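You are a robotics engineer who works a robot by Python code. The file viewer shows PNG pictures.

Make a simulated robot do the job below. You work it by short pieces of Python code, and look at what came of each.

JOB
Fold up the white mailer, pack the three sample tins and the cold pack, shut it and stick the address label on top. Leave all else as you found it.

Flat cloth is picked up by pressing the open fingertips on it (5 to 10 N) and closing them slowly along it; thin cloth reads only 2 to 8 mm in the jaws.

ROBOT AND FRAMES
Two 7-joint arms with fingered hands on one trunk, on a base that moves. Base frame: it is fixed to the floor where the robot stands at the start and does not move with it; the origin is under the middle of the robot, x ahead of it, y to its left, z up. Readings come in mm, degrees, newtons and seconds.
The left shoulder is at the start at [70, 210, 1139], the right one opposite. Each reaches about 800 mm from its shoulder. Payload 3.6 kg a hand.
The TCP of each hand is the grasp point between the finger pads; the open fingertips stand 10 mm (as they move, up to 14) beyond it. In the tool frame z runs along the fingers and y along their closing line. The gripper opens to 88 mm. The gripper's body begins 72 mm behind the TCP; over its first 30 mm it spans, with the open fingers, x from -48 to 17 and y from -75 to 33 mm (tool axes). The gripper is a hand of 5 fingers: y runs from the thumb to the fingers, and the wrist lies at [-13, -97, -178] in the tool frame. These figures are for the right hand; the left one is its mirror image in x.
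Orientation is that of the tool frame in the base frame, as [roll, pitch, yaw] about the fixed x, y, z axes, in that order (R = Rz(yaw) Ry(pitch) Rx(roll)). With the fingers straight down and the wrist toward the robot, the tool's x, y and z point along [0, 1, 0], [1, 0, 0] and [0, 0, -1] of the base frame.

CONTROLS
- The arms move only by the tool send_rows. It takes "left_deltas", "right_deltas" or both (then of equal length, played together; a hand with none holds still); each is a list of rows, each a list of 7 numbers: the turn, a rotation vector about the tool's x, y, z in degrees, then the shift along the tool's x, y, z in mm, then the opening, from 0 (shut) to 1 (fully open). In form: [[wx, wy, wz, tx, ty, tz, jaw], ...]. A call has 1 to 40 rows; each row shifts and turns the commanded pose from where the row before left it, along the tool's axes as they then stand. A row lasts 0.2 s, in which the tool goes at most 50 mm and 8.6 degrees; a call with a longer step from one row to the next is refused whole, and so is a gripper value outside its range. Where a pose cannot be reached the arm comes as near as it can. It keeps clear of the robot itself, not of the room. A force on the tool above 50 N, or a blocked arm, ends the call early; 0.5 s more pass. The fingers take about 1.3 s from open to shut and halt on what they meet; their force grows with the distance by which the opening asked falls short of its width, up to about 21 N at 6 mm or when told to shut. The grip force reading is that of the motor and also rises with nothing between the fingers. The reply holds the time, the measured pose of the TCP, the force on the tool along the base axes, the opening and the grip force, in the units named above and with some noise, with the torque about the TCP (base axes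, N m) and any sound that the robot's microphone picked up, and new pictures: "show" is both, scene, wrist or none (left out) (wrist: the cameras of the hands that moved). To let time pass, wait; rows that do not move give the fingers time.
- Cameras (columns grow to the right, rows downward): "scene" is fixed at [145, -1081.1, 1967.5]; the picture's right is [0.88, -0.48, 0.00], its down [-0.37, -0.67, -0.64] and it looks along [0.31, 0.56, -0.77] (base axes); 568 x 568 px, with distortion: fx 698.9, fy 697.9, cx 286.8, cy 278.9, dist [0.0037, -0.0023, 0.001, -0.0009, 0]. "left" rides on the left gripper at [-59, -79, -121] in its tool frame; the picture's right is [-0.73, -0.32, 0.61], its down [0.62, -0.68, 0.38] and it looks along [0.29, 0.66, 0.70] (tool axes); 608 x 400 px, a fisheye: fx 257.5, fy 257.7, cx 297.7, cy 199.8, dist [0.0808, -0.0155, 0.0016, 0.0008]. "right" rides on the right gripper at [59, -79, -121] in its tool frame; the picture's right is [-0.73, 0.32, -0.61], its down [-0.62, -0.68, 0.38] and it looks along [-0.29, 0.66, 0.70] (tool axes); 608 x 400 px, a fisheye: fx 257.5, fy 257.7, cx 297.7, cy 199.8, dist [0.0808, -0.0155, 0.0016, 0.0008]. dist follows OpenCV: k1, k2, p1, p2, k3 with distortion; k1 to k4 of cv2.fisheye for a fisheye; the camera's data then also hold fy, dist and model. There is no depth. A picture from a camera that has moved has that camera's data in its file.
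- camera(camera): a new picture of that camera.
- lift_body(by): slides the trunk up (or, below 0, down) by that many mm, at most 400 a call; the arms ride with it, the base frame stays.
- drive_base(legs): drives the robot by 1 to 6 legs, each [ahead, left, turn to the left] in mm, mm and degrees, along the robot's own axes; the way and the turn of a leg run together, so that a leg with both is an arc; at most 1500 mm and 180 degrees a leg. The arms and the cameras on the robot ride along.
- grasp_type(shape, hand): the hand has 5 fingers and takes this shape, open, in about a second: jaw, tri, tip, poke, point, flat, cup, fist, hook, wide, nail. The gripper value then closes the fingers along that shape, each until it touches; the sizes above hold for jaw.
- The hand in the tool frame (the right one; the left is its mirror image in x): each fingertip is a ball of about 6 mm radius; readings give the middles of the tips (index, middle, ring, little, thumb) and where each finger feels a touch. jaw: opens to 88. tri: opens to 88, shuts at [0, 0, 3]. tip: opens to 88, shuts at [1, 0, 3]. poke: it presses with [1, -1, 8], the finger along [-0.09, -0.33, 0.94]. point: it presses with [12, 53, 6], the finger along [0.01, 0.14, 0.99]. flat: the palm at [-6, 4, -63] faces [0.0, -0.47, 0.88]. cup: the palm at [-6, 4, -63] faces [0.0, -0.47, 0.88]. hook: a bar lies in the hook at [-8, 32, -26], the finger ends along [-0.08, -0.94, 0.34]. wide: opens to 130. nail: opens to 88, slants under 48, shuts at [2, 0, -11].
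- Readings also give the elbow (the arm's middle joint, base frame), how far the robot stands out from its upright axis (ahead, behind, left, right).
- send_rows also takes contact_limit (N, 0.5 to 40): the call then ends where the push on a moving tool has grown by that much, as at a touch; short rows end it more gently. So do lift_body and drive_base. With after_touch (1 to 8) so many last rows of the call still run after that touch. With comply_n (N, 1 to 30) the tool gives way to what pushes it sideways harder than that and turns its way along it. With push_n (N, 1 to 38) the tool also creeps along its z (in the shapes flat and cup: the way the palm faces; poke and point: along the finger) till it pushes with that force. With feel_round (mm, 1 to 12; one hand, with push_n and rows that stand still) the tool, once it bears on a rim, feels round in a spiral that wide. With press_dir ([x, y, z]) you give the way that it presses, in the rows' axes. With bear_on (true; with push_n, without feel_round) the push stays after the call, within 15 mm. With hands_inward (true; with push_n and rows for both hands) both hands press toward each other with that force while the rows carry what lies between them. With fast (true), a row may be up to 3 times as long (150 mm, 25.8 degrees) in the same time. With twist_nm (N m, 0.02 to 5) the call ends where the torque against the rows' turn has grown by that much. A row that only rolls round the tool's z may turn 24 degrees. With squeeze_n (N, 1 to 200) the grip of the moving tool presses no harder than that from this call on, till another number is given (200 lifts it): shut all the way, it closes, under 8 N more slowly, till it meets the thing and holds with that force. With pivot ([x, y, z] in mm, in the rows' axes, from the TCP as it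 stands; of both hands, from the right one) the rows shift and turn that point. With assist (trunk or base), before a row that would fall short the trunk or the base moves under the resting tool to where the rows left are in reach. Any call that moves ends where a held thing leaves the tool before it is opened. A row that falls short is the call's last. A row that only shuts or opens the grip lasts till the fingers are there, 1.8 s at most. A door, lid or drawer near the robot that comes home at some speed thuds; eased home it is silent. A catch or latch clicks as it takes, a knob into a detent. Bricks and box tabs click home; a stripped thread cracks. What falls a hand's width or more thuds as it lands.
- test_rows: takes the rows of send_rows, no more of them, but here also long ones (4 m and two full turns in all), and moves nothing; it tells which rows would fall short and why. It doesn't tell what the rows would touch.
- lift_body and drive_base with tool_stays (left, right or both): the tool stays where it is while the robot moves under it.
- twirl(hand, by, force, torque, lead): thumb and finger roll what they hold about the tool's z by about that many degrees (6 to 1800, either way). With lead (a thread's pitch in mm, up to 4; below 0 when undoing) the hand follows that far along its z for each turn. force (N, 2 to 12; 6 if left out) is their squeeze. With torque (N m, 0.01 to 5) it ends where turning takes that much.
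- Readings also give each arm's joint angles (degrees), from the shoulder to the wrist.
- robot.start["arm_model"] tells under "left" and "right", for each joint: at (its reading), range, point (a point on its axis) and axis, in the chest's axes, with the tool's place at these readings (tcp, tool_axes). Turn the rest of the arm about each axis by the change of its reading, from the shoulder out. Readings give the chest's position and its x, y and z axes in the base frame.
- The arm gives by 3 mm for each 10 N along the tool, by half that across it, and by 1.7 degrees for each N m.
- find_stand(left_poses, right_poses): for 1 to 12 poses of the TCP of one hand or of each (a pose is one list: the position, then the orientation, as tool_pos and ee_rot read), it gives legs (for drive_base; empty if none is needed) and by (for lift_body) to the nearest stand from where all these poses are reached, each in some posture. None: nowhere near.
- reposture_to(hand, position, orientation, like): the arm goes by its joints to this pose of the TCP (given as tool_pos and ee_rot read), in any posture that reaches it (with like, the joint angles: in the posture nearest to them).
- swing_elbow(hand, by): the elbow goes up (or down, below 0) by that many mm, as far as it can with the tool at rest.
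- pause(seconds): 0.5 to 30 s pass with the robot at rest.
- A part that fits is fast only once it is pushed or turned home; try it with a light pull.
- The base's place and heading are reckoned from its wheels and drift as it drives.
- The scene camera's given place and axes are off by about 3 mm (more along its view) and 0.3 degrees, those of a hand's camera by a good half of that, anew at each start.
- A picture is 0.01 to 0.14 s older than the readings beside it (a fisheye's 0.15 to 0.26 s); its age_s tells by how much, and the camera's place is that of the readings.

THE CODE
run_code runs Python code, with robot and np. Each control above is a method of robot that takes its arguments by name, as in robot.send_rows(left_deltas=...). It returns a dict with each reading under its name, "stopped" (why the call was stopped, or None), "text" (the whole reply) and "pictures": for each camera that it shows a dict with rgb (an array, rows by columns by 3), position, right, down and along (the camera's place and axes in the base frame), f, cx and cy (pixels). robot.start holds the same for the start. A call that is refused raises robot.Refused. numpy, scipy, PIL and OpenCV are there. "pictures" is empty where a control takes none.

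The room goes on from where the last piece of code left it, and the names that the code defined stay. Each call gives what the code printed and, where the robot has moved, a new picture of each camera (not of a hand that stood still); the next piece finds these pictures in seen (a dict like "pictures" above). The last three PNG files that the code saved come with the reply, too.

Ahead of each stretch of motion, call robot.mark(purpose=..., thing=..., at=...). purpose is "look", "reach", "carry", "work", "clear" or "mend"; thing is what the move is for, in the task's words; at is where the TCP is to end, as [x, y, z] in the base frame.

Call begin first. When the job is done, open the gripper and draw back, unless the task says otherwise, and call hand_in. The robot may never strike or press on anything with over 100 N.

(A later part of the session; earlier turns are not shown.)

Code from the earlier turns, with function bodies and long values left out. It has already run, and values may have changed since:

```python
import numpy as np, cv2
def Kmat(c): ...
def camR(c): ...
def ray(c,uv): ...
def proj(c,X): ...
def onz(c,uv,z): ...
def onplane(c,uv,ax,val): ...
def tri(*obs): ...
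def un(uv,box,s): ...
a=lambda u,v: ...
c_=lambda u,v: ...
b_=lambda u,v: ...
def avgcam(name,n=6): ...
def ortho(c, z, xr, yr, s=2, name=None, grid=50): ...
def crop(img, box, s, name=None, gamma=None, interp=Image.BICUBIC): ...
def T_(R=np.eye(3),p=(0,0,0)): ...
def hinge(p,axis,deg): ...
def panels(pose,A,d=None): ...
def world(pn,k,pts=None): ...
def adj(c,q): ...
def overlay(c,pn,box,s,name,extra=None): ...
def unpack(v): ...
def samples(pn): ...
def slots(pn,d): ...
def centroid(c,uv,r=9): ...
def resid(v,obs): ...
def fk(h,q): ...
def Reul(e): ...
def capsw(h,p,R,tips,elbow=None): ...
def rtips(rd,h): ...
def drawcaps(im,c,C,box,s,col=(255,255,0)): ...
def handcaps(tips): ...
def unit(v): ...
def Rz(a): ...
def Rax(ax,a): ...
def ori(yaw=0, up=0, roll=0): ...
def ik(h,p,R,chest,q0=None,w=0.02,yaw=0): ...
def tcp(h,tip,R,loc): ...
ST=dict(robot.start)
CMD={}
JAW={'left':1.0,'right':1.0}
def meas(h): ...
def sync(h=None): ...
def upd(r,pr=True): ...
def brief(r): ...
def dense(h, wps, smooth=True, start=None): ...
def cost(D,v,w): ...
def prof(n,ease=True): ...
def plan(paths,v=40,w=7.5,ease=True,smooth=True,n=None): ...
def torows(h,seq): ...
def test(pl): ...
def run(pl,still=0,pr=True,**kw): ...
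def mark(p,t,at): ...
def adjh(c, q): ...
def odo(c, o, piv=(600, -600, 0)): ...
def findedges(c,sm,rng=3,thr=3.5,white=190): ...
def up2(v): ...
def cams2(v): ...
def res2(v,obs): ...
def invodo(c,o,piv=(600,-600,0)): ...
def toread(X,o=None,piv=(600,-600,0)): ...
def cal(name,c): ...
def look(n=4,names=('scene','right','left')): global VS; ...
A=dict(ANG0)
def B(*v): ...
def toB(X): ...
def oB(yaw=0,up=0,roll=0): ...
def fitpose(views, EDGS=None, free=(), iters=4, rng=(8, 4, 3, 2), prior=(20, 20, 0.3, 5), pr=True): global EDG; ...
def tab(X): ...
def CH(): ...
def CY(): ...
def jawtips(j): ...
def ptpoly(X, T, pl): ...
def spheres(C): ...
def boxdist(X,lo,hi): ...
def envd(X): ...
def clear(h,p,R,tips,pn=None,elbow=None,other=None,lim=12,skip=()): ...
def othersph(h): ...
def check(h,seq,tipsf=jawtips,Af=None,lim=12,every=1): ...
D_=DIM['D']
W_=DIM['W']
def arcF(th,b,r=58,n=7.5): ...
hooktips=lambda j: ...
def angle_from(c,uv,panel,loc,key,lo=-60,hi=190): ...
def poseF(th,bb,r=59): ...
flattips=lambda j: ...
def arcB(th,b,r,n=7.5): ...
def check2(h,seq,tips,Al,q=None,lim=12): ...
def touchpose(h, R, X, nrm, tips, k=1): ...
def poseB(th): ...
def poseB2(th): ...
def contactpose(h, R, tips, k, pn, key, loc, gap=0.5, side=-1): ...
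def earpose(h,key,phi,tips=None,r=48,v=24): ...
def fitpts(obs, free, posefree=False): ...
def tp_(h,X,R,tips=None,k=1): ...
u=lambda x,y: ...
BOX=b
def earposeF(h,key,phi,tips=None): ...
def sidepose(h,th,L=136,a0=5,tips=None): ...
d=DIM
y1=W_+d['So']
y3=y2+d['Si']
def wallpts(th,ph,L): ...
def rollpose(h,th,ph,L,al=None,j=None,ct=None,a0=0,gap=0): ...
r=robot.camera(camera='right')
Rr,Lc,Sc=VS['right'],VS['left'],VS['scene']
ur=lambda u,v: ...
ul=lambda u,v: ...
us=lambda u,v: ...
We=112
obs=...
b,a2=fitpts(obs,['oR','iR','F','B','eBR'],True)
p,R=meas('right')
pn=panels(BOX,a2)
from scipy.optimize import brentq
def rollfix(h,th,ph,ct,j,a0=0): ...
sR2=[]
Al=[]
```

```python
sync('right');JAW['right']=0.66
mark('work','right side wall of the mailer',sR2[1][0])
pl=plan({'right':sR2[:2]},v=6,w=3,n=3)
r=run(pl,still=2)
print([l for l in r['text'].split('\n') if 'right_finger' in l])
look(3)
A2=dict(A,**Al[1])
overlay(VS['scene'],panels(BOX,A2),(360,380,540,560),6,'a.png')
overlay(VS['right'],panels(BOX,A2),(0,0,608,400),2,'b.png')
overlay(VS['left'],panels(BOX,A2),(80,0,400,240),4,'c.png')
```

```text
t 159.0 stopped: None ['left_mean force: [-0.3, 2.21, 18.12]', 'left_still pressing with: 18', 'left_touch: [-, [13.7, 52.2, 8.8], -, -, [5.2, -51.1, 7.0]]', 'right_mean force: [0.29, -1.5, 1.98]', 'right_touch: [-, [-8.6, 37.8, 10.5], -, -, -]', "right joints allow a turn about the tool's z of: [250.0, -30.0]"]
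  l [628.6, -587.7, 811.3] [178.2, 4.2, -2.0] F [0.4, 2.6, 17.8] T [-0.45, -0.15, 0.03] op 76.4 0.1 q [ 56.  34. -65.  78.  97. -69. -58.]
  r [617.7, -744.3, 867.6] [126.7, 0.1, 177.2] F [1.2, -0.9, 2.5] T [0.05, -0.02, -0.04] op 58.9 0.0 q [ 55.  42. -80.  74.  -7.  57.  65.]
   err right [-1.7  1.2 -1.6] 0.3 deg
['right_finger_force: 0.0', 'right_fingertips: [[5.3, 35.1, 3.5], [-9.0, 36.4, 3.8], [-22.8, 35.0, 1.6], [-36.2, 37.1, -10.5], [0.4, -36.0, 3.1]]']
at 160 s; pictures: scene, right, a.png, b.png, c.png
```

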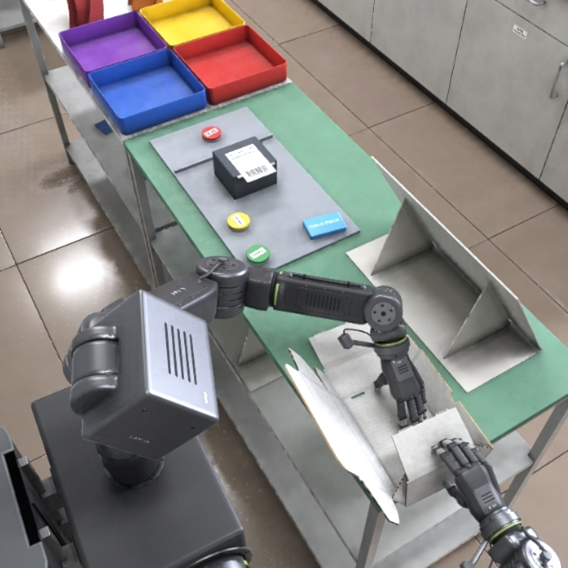

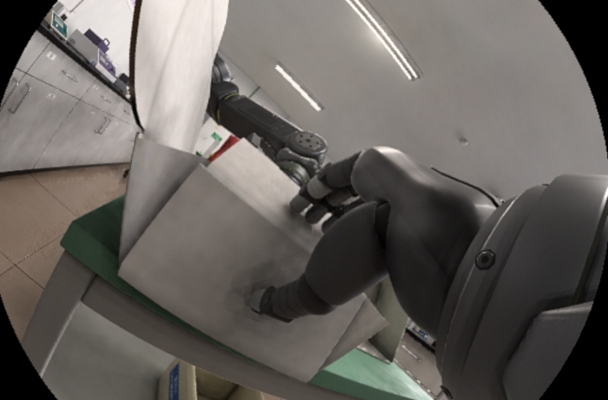

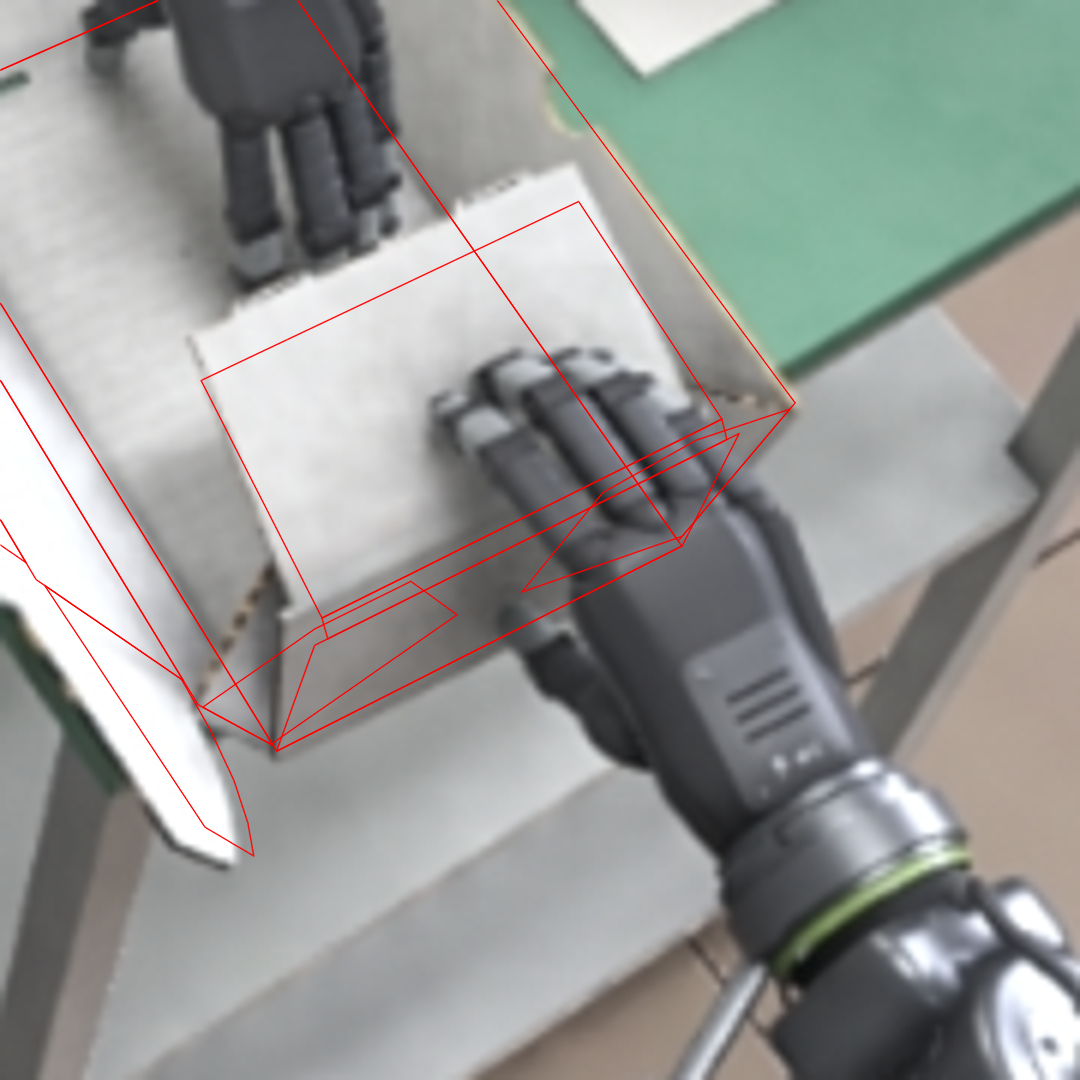

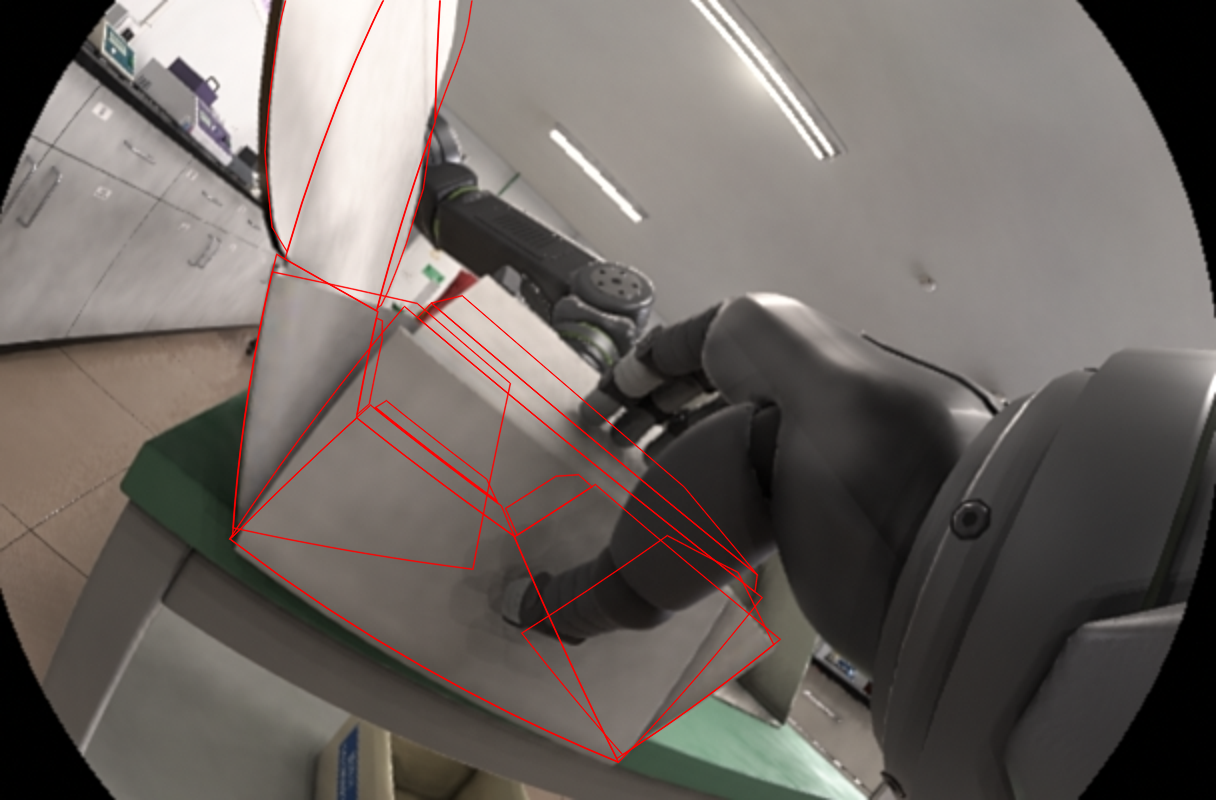

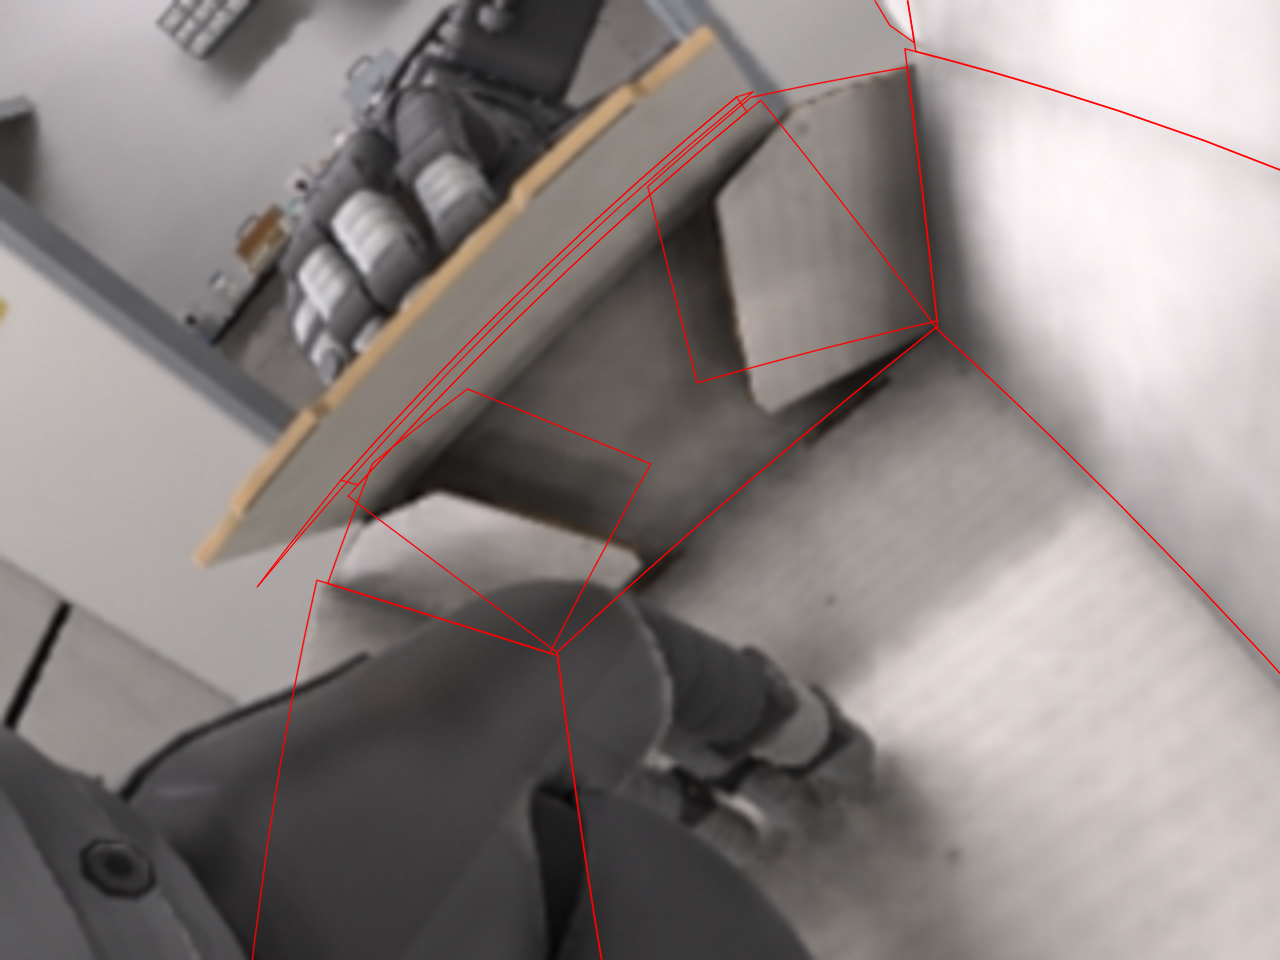

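```python
Rr,Lc,Sc=VS['right'],VS['left'],VS['scene']
ur=lambda u,v:un((u,v),(0,0),2);ul=lambda u,v:un((u,v),(80,0),4);us=lambda u,v:un((u,v),(360,380),6)
obs=[(Rr,ur(485,276),'iR',(-d['Di1'],-y3)),(Rr,ur(403,328),'oR',(-70,-y1)),
(Lc,ul(708,32),'iR',(-d['Di1'],-y3)),(Lc,ul(200,558),'iR',(d['Di1'],-y3)),(Lc,ul(765,412),'eBR',(-D_-2.5,-We-d['Le'])),(Lc,ul(718,200),'eBR',(-D_-53.6,-We-d['Le'])),(Lc,ul(438,490),'eFR',(D_+53.6,-We-d['Le'])),(Lc,ul(640,555),'eFR',(D_+2.5,-We-d['Le'])),
(Sc,us(190,338),'iR',(-d['Di1'],-y3)),(Sc,us(573,163),'iR',(d['Di1'],-y3)),(Sc,us(283,617),'oR',(-70,-y1))]
b,a2=fitpts(obs,['oR','iR','eFR','eBR'])
p,R=meas('right');tm=toB(p+R@np.array(ST['right_fingertips'][1]));print(tm)
th=a2['oR'];ph=a2['sR']+a2['iR'];p1,p2,_=wallpts(th,ph,0);f=np.array([tm[1]+W_,tm[2]]);dv=np.array([-np.cos(np.radians(th+ph)),np.sin(np.radians(th+ph))]);print('L',(f-p2)@dv,'n',(f-p2)@[-dv[1],dv[0]],th,ph)
def rollL(h,th,ph,L,j,a0=0):
    g=1 if h=='left' else -1;v=(jawtips(j)[1]-jawtips(j)[4])[1:];f=wallpts(th,ph,L)[2]
    tt=lambda ct:np.array([-8.0/np.sin(np.radians(th))-ct/np.tan(np.radians(th)),ct])
    ct=brentq(lambda c:np.linalg.norm(f-tt(c))-np.linalg.norm(v),-30,f[1]);t=tt(ct)
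    al=np.degrees(np.arctan2(*(f-t)[::-1])+np.arctan2(v[1],v[0]));R=oB(-g*90,al)
    return (tcp(h,B(a0+9,g*(W_-f[0]),f[1]),R,jawtips(j)[1]),R,j),al,ct
sR2=[];Al=[]
for th,ph,L in [(90,76,23),(87,90,23),(87,106,26),(89,117,36),(90,122,46)]:
    s,al,ct=rollL('right',th,ph,L,0.66,a0=0);sR2.append(s);Al.append(dict(oR=th,sR=ph/2,iR=ph/2,eFR=90,eBR=90));print(th,ph,'al',round(al),'ct',round(ct),np.round(toB(s[0])))
q=check2('right',sR2,jawtips,Al,lim=8)
```

```text
[ 623.3 -642.6  803.    -2.6] {'oR': np.float64(97.6), 'iR': np.float64(24.4), 'eFR': np.float64(122.9), 'eBR': np.float64(122.3)} res [-1.2 -1.9  1.  -8.5  0.3 -0.1 -2.   2.5 -0.3  3.1 -0.6  1.3  2.  -0.8  2.4  1.8  0.4 -0.3 -0.2 -0.9  1.4 -1.1]
[  8.1 -77.1  91.5]
L 26.192932863841936 n 3.23281208419578 97.59431094720114 59.39140107688486
90 76 al 62 ct 29 [  -0. -108.   62.]
87 90 al 63 ct 24 [  -0. -109.   57.]
87 106 al 58 ct 19 [  -0. -106.   51.]
89 117 al 47 ct 17 [  -0. -100.   45.]
90 122 al 37 ct 17 [ -0. -95.  40.]
0 {'oR': 90, 'sR': 38.0, 'iR': 38.0, 'eFR': 90, 'eBR': 90} [  -0. -108.   62.] q [ 50.  38. -76.  66.  -2.  66.  60.] e0 m15 ['eFR-t4 6', 'oR-t4 -1', 'iR-t0 -2']
1 {'oR': 87, 'sR': 45.0, 'iR': 45.0, 'eFR': 90, 'eBR': 90} [  -0. -109.   57.] q [ 49.  38. -76.  65.  -2.  67.  59.] e0 m14 ['eFR-t4 7', 'oR-t4 -1', 'iR-t0 -2']
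2 {'oR': 87, 'sR': 53.0, 'iR': 53.0, 'eFR': 90, 'eBR': 90} [  -0. -106.   51.] q [ 51.  39. -78.  67.  -5.  64.  61.] e0 m17 ['eFR-t4 7', 'oR-t4 -1', 'iR-t0 -2']
3 {'oR': 89, 'sR': 58.5, 'iR': 58.5, 'eFR': 90, 'eBR': 90} [  -0. -100.   45.] q [ 57.  41. -83.  74. -12.  54.  68.] e0 m27 ['eFR-t4 8', 'oR-t4 -1', 'iR-t0 -2']
4 {'oR': 90, 'sR': 61.0, 'iR': 61.0, 'eFR': 90, 'eBR': 90} [ -0. -95.  40.] q [ 64.  42. -90.  79. -20.  46.  77.] e0 m35 ['eFR-t4 7', 'oR-t4 -1', 'iR-t0 -2']
at 160 s; pictures: none, as the robot has not moved
```

```python
sync('right');mark('work','right side wall of the mailer',sR2[-1][0])
pl=plan({'right':sR2},v=8,w=5);t=test(pl)
if 'every row is in reach' in t['text']:
    r=run(pl,still=2)
print([l for l in r['text'].split('\n') if 'right_finger' in l])
look(3)
A2=dict(A,**Al[-1])
overlay(VS['scene'],panels(BOX,A2),(360,380,540,560),6,'a.png')
overlay(VS['right'],panels(BOX,A2),(0,0,608,400),2,'b.png')
overlay(VS['left'],panels(BOX,A2),(80,0,400,240),4,'c.png')
```

```text
test 10 rows: every row is in reach
right fingertips at the last pose, as now bent (base frame): [[615.0, -708.0, 861.0], [629.0, -707.0, 861.0], [643.0, -710.0, 862.0], [655.0, -716.0, 873.0], [617.0, -765.0, 819.0]]
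t 162.6 stopped: None ['left_mean force: [2.29, 2.8, 17.77]', 'left_still pressing with: 18', 'left_touch: [-, [13.1, 53.2, 9.3], -, -, [4.2, -51.5, 6.4]]', 'right_mean force: [-1.19, -6.91, 24.14]', 'right_touch: [[5.6, 33.2, 6.3], [-9.0, 35.7, 9.0], -, -, -]', "right joints allow a turn about the tool's z of: [250.0, -60.0]"]
  l [627.7, -585.4, 811.8] [178.1, 4.1, -2.0] F [2.2, 2.9, 17.9] T [-0.58, -0.19, 0.01] op 76.4 0.0 q [ 56.  34. -65.  78.  97. -69. -58.]
  r [618.3, -742.4, 853.4] [141.7, 0.5, 177.4] F [-1.3, -7.3, 25.0] T [0.92, -0.18, 0.04] op 59.6 0.0 q [ 65.  43. -90.  80. -17.  47.  75.]
   err right [-0.5 -5.3 10.1] 1.8 deg
['right_finger_force: 0.0', 'right_fingertips: [[4.9, 34.8, 4.0], [-8.8, 35.7, 2.8], [-22.4, 35.1, -0.3], [-36.2, 37.1, -10.5], [0.4, -36.0, 3.1]]']
at 163 s; pictures: scene, right, a.png, b.png, c.png
```

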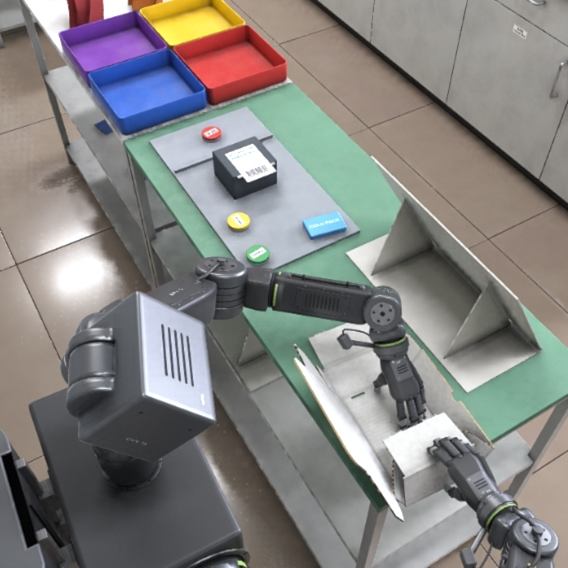

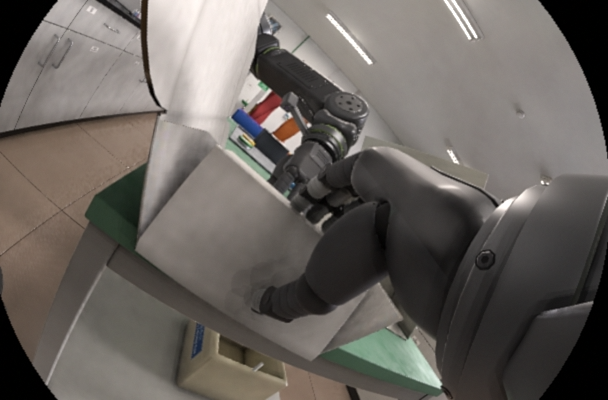

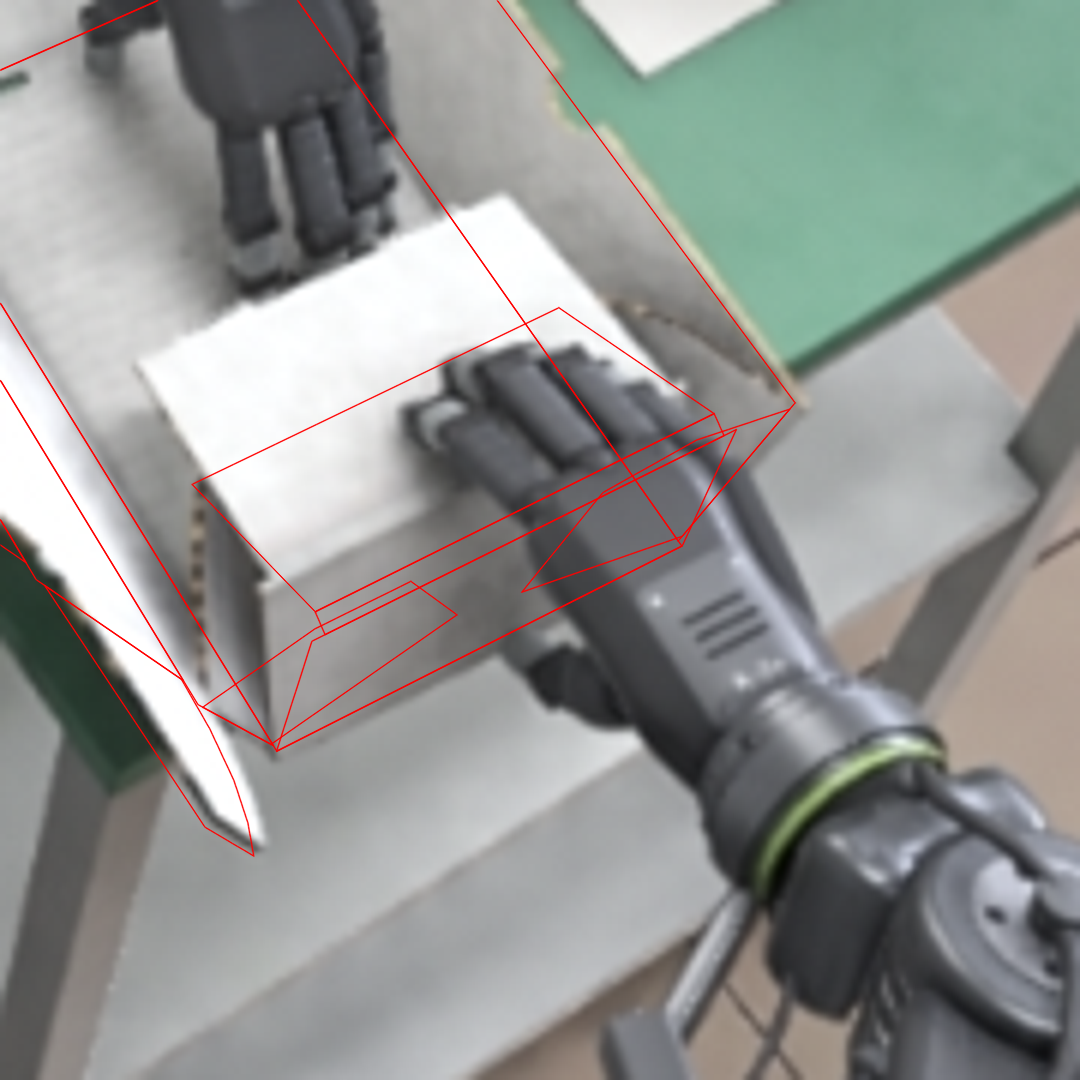

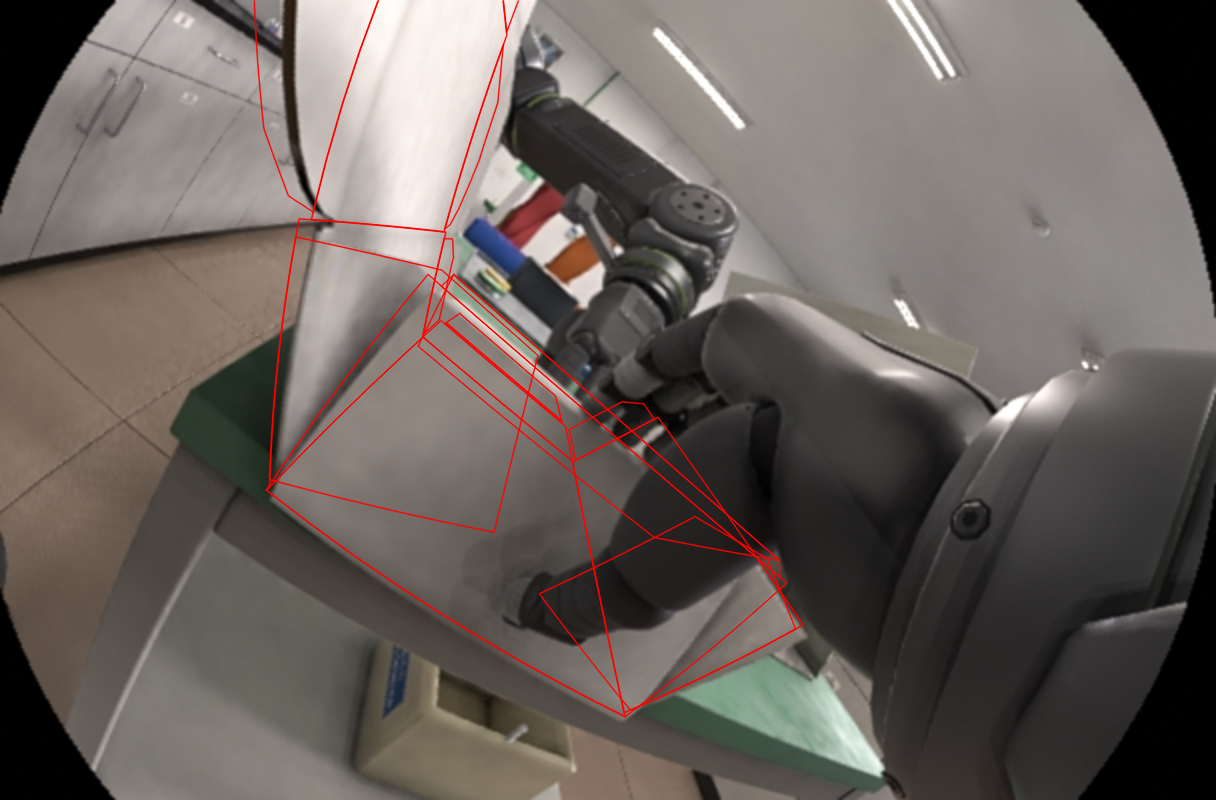

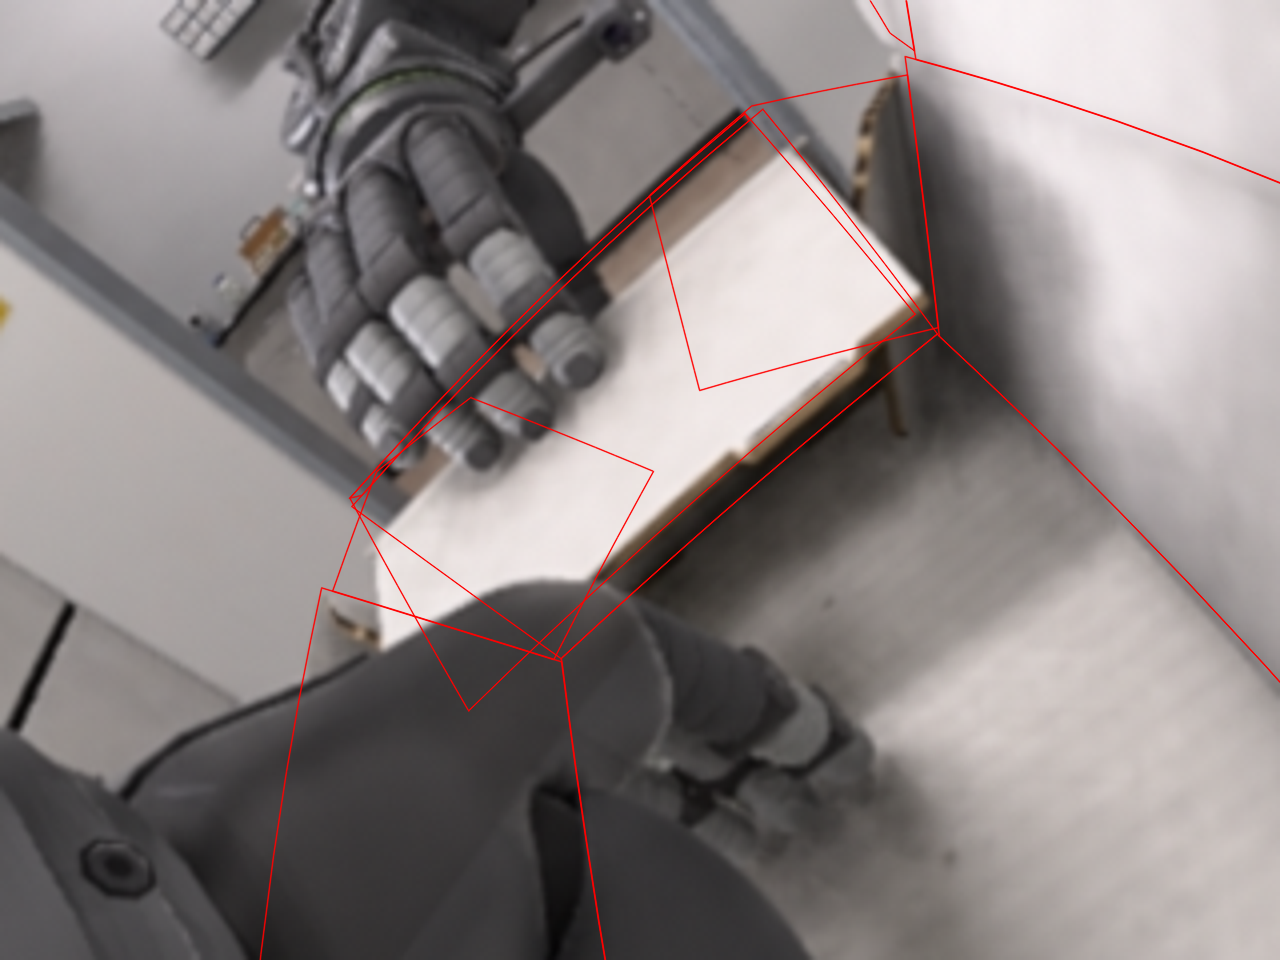

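```python
Rr,Lc,Sc=VS['right'],VS['left'],VS['scene']
A.update(oR=108,sR=43,iR=43,eBR=150,eFR=150,B=66,F=69)
obs=[(Rr,ur(437,292),'oR',(-70,-y1)),(Rr,ur(272,493),'oR',(-70,-W_)),(Rr,ur(623,720),'oR',(70,-W_)),(Rr,ur(805,640),'F',(D_+d['Hf'],-We)),(Rr,ur(318,230),'B',(-D_-68.1,-We)),
(Lc,ul(926,298),'iR',(-d['Di1'],-y3)),(Lc,ul(902,435),'eBR',(-D_-2.5,-We-d['Le'])),(Lc,ul(893,75),'B',(-D_-68.1,-We)),
(Sc,us(138,365),'iR',(-d['Di1'],-y3)),(Sc,us(503,194),'iR',(d['Di1'],-y3)),(Sc,us(263,585),'oR',(-70,-y1)),(Sc,us(803,403),'F',(D_+d['Hf'],-We)),(Sc,us(610,303),'eFR',(D_+53.6,-We-d['Le'])),(Sc,us(275,755),'oR',(-70,-W_))]
b,a2=fitpts(obs,['oR','iR','eFR','eBR','B','F'],True)
p,R=meas('right');tm=toB(p+R@np.array(ST['right_fingertips'][1]));print(tm)
th=a2['oR'];ph=a2['sR']+a2['iR'];p1,p2,_=wallpts(th,ph,0);f=np.array([tm[1]+W_,tm[2]]);dv=np.array([-np.cos(np.radians(th+ph)),np.sin(np.radians(th+ph))]);print('L',(f-p2)@dv,'n',(f-p2)@[-dv[1],dv[0]],th,ph)
pn=panels(b,a2)
for k in ['oR','sR','iR','eBR','eFR']: print(k,np.round([toB(x) for x in world(pn,k)]).tolist())
overlay(VS['scene'],pn,(360,380,540,560),6,'a.png')
```

```text
[ 623.9 -643.6  803.    -2.8] {'oR': np.float64(109.4), 'iR': np.float64(40.5), 'eFR': np.float64(150.7), 'eBR': np.float64(153.5), 'B': np.float64(66.0), 'F': np.float64(64.6)} res [-0.7 -5.5 -3.2 -0.7  1.4 -0.5  1.6 -0.3 -3.5  5.7 -0.8  1.2  0.4  4.1 -1.4  0.9  0.2 -0.8  0.5 -0.9 -0.1 -2.4  2.1 -0.4 -2.8 -1.6  0.6 -0.4]
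[  8.2 -70.2  70.4]
L 13.115828197817919 n 0.7165651279853963 109.4422138109001 83.54194318197958
oR [[-70.0, -115.0, 0.0], [-70.0, -90.0, 71.0], [70.0, -90.0, 71.0], [70.0, -115.0, 0.0]]
sR [[-65.0, -90.0, 71.0], [-65.0, -84.0, 74.0], [66.0, -84.0, 74.0], [66.0, -90.0, 71.0]]
iR [[-65.0, -84.0, 74.0], [-62.0, -15.0, 58.0], [64.0, -16.0, 58.0], [66.0, -84.0, 74.0]]
eBR [[-71.0, -113.0, 2.0], [-44.0, -55.0, 14.0], [-65.0, -55.0, 61.0], [-82.0, -79.0, 69.0], [-97.0, -113.0, 62.0]]
eFR [[71.0, -113.0, 2.0], [43.0, -57.0, 16.0], [65.0, -57.0, 62.0], [83.0, -81.0, 69.0], [99.0, -113.0, 62.0]]
at 163 s; pictures: a.png
```

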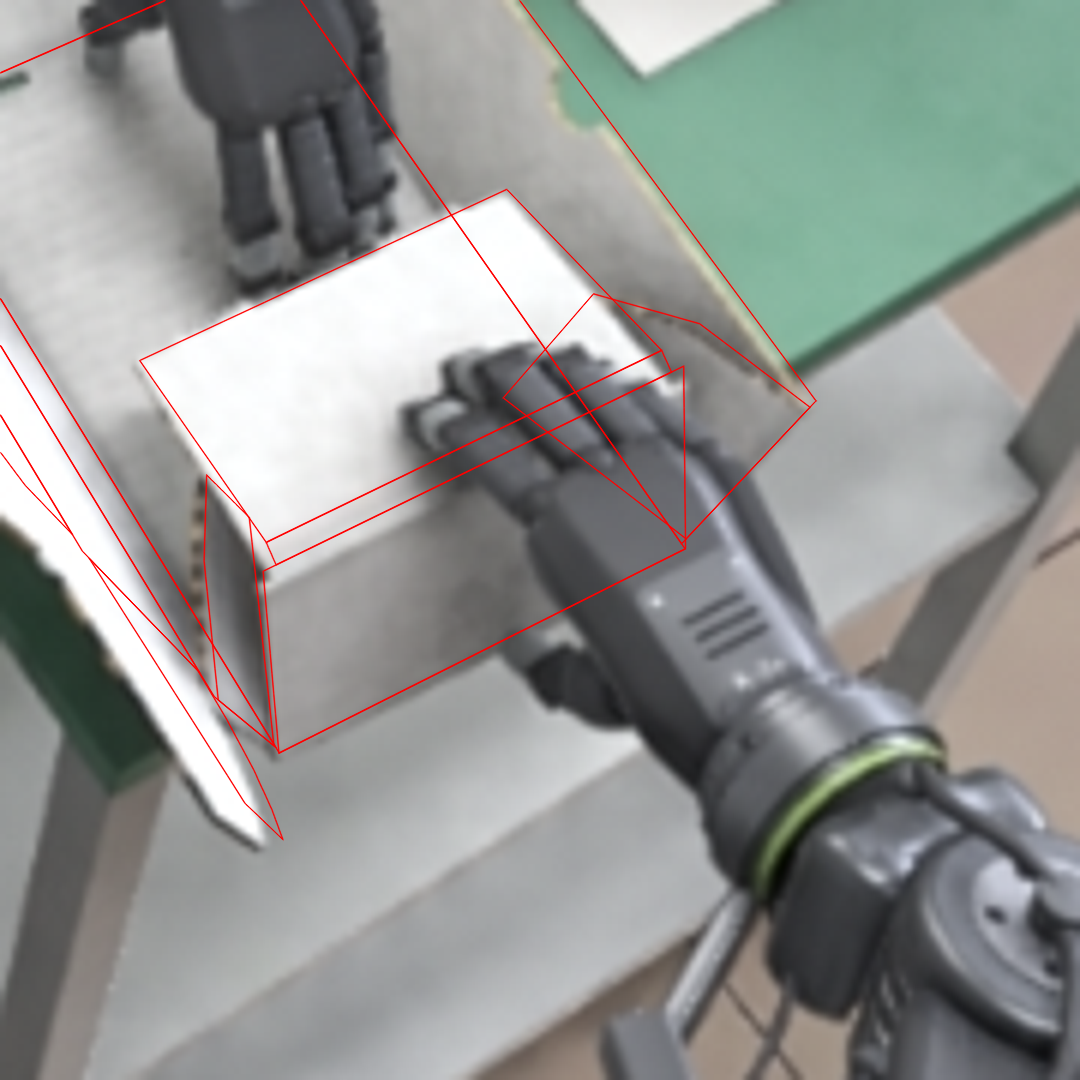

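```python
BOX[:]=[623.6,-643.2,803,-2.7]
def fpose(h,u,c,al,j,a0=0):
    g=1 if h=='left' else -1;R=oB(-g*90,al);return (tcp(h,B(a0+9,g*(W_-u),c),R,jawtips(j)[1]),R,j)
ks=[(38,82,40),(20,99,42),(6,119,45),(26,122,44),(42,109,39),(52,89,30)]
sq=[fpose('right',*k,0.66) for k in ks]
Al=[dict(oR=t_,sR=f_/2,iR=f_/2,eFR=88,eBR=88,B=64,F=68) for t_,f_ in [(100,75),(88,60),(78,45),(88,42),(90,60),(89,85)]]
q=check2('right',sq,jawtips,Al,lim=8)
sync('right')
# commanded pose lies beyond the measured one by the give of the arm
pe=np.array([-0.5,-5.3,10.1])-np.array([-1.7,1.2,-1.6])*0
CMD['right']=(sR2[-1][0].copy(),sR2[-1][1])
pl=plan({'right':sq[:3]},v=14,w=5);t=test(pl)
mark('mend','right side wall of the mailer',sq[2][0])
if 'every row is in reach' in t['text']:
    r=run(pl,still=1)
look(3)
A2=dict(A,**Al[2])
overlay(VS['scene'],panels(BOX,A2),(360,380,540,560),6,'a.png')
overlay(VS['right'],panels(BOX,A2),(0,0,608,400),2,'b.png')
overlay(VS['left'],panels(BOX,A2),(80,0,400,240),4,'c.png')
```

```text
0 {'oR': 100, 'sR': 37.5, 'iR': 37.5, 'eFR': 88, 'eBR': 88, 'B': 64, 'F': 68} [  -0. -104.   62.] q [ 64.  44. -89.  80. -16.  48.  76.] e0 m33 ['iR-t0 -6']
1 {'oR': 88, 'sR': 30.0, 'iR': 30.0, 'eFR': 88, 'eBR': 88, 'B': 64, 'F': 68} [  -0. -121.   78.] q [ 64.  47. -87.  81. -15.  51.  75.] e0 m30 ['iR-t0 -3']
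2 {'oR': 78, 'sR': 22.5, 'iR': 22.5, 'eFR': 88, 'eBR': 88, 'B': 64, 'F': 68} [  -0. -134.   96.] q [ 64.  49. -85.  81. -13.  54.  75.] e0 m27 ['iR-t0 -4']
3 {'oR': 88, 'sR': 21.0, 'iR': 21.0, 'eFR': 88, 'eBR': 88, 'B': 64, 'F': 68} [  -0. -115.  100.] q [ 65.  47. -85.  83. -14.  50.  77.] e0 m31 ['iR-t0 -2']
4 {'oR': 90, 'sR': 30.0, 'iR': 30.0, 'eFR': 88, 'eBR': 88, 'B': 64, 'F': 68} [  -0. -100.   89.] q [ 68.  45. -89.  84. -19.  46.  81.] e0 m35 ['oR-t4 4', 'iR-t0 -3']
5 {'oR': 89, 'sR': 42.5, 'iR': 42.5, 'eFR': 88, 'eBR': 88, 'B': 64, 'F': 68} [ -0. -93.  74.] q [ 73.  44. -95.  86. -27.  42.  90.] e0 m39 ['oR-t4 -0', 'sR-t4 7', 'iR-t0 -4']
test 7 rows: every row is in reach
right fingertips at the last pose, as now bent (base frame): [[613.0, -751.0, 921.0], [627.0, -751.0, 922.0], [641.0, -753.0, 924.0], [654.0, -761.0, 932.0], [616.0, -801.0, 871.0]]
t 167.2 stopped: None ['left_still pressing with: 18', 'left_touch: [-, [12.8, 53.0, 8.8], -, -, [4.3, -51.0, 7.3]]', "right joints allow a turn about the tool's z of: [250.0, -40.0]"]
  l [628.0, -586.3, 810.2] [178.2, 4.3, -2.0] F [0.9, 1.1, 16.2] T [-0.42, -0.18, 0.03] op 76.4 0.1 q [ 56.  34. -65.  78.  97. -69. -58.]
  r [617.7, -778.8, 900.1] [135.3, -0.3, 177.4] F [0.1, -0.5, 0.7] T [0.02, 0.01, 0.0] op 58.1 0.0 q [ 65.  49. -86.  82. -12.  54.  75.]
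   err right [ 0.7 -1.6  0.8] 0.4 deg
at 168 s; pictures: scene, right, a.png, b.png, c.png
```

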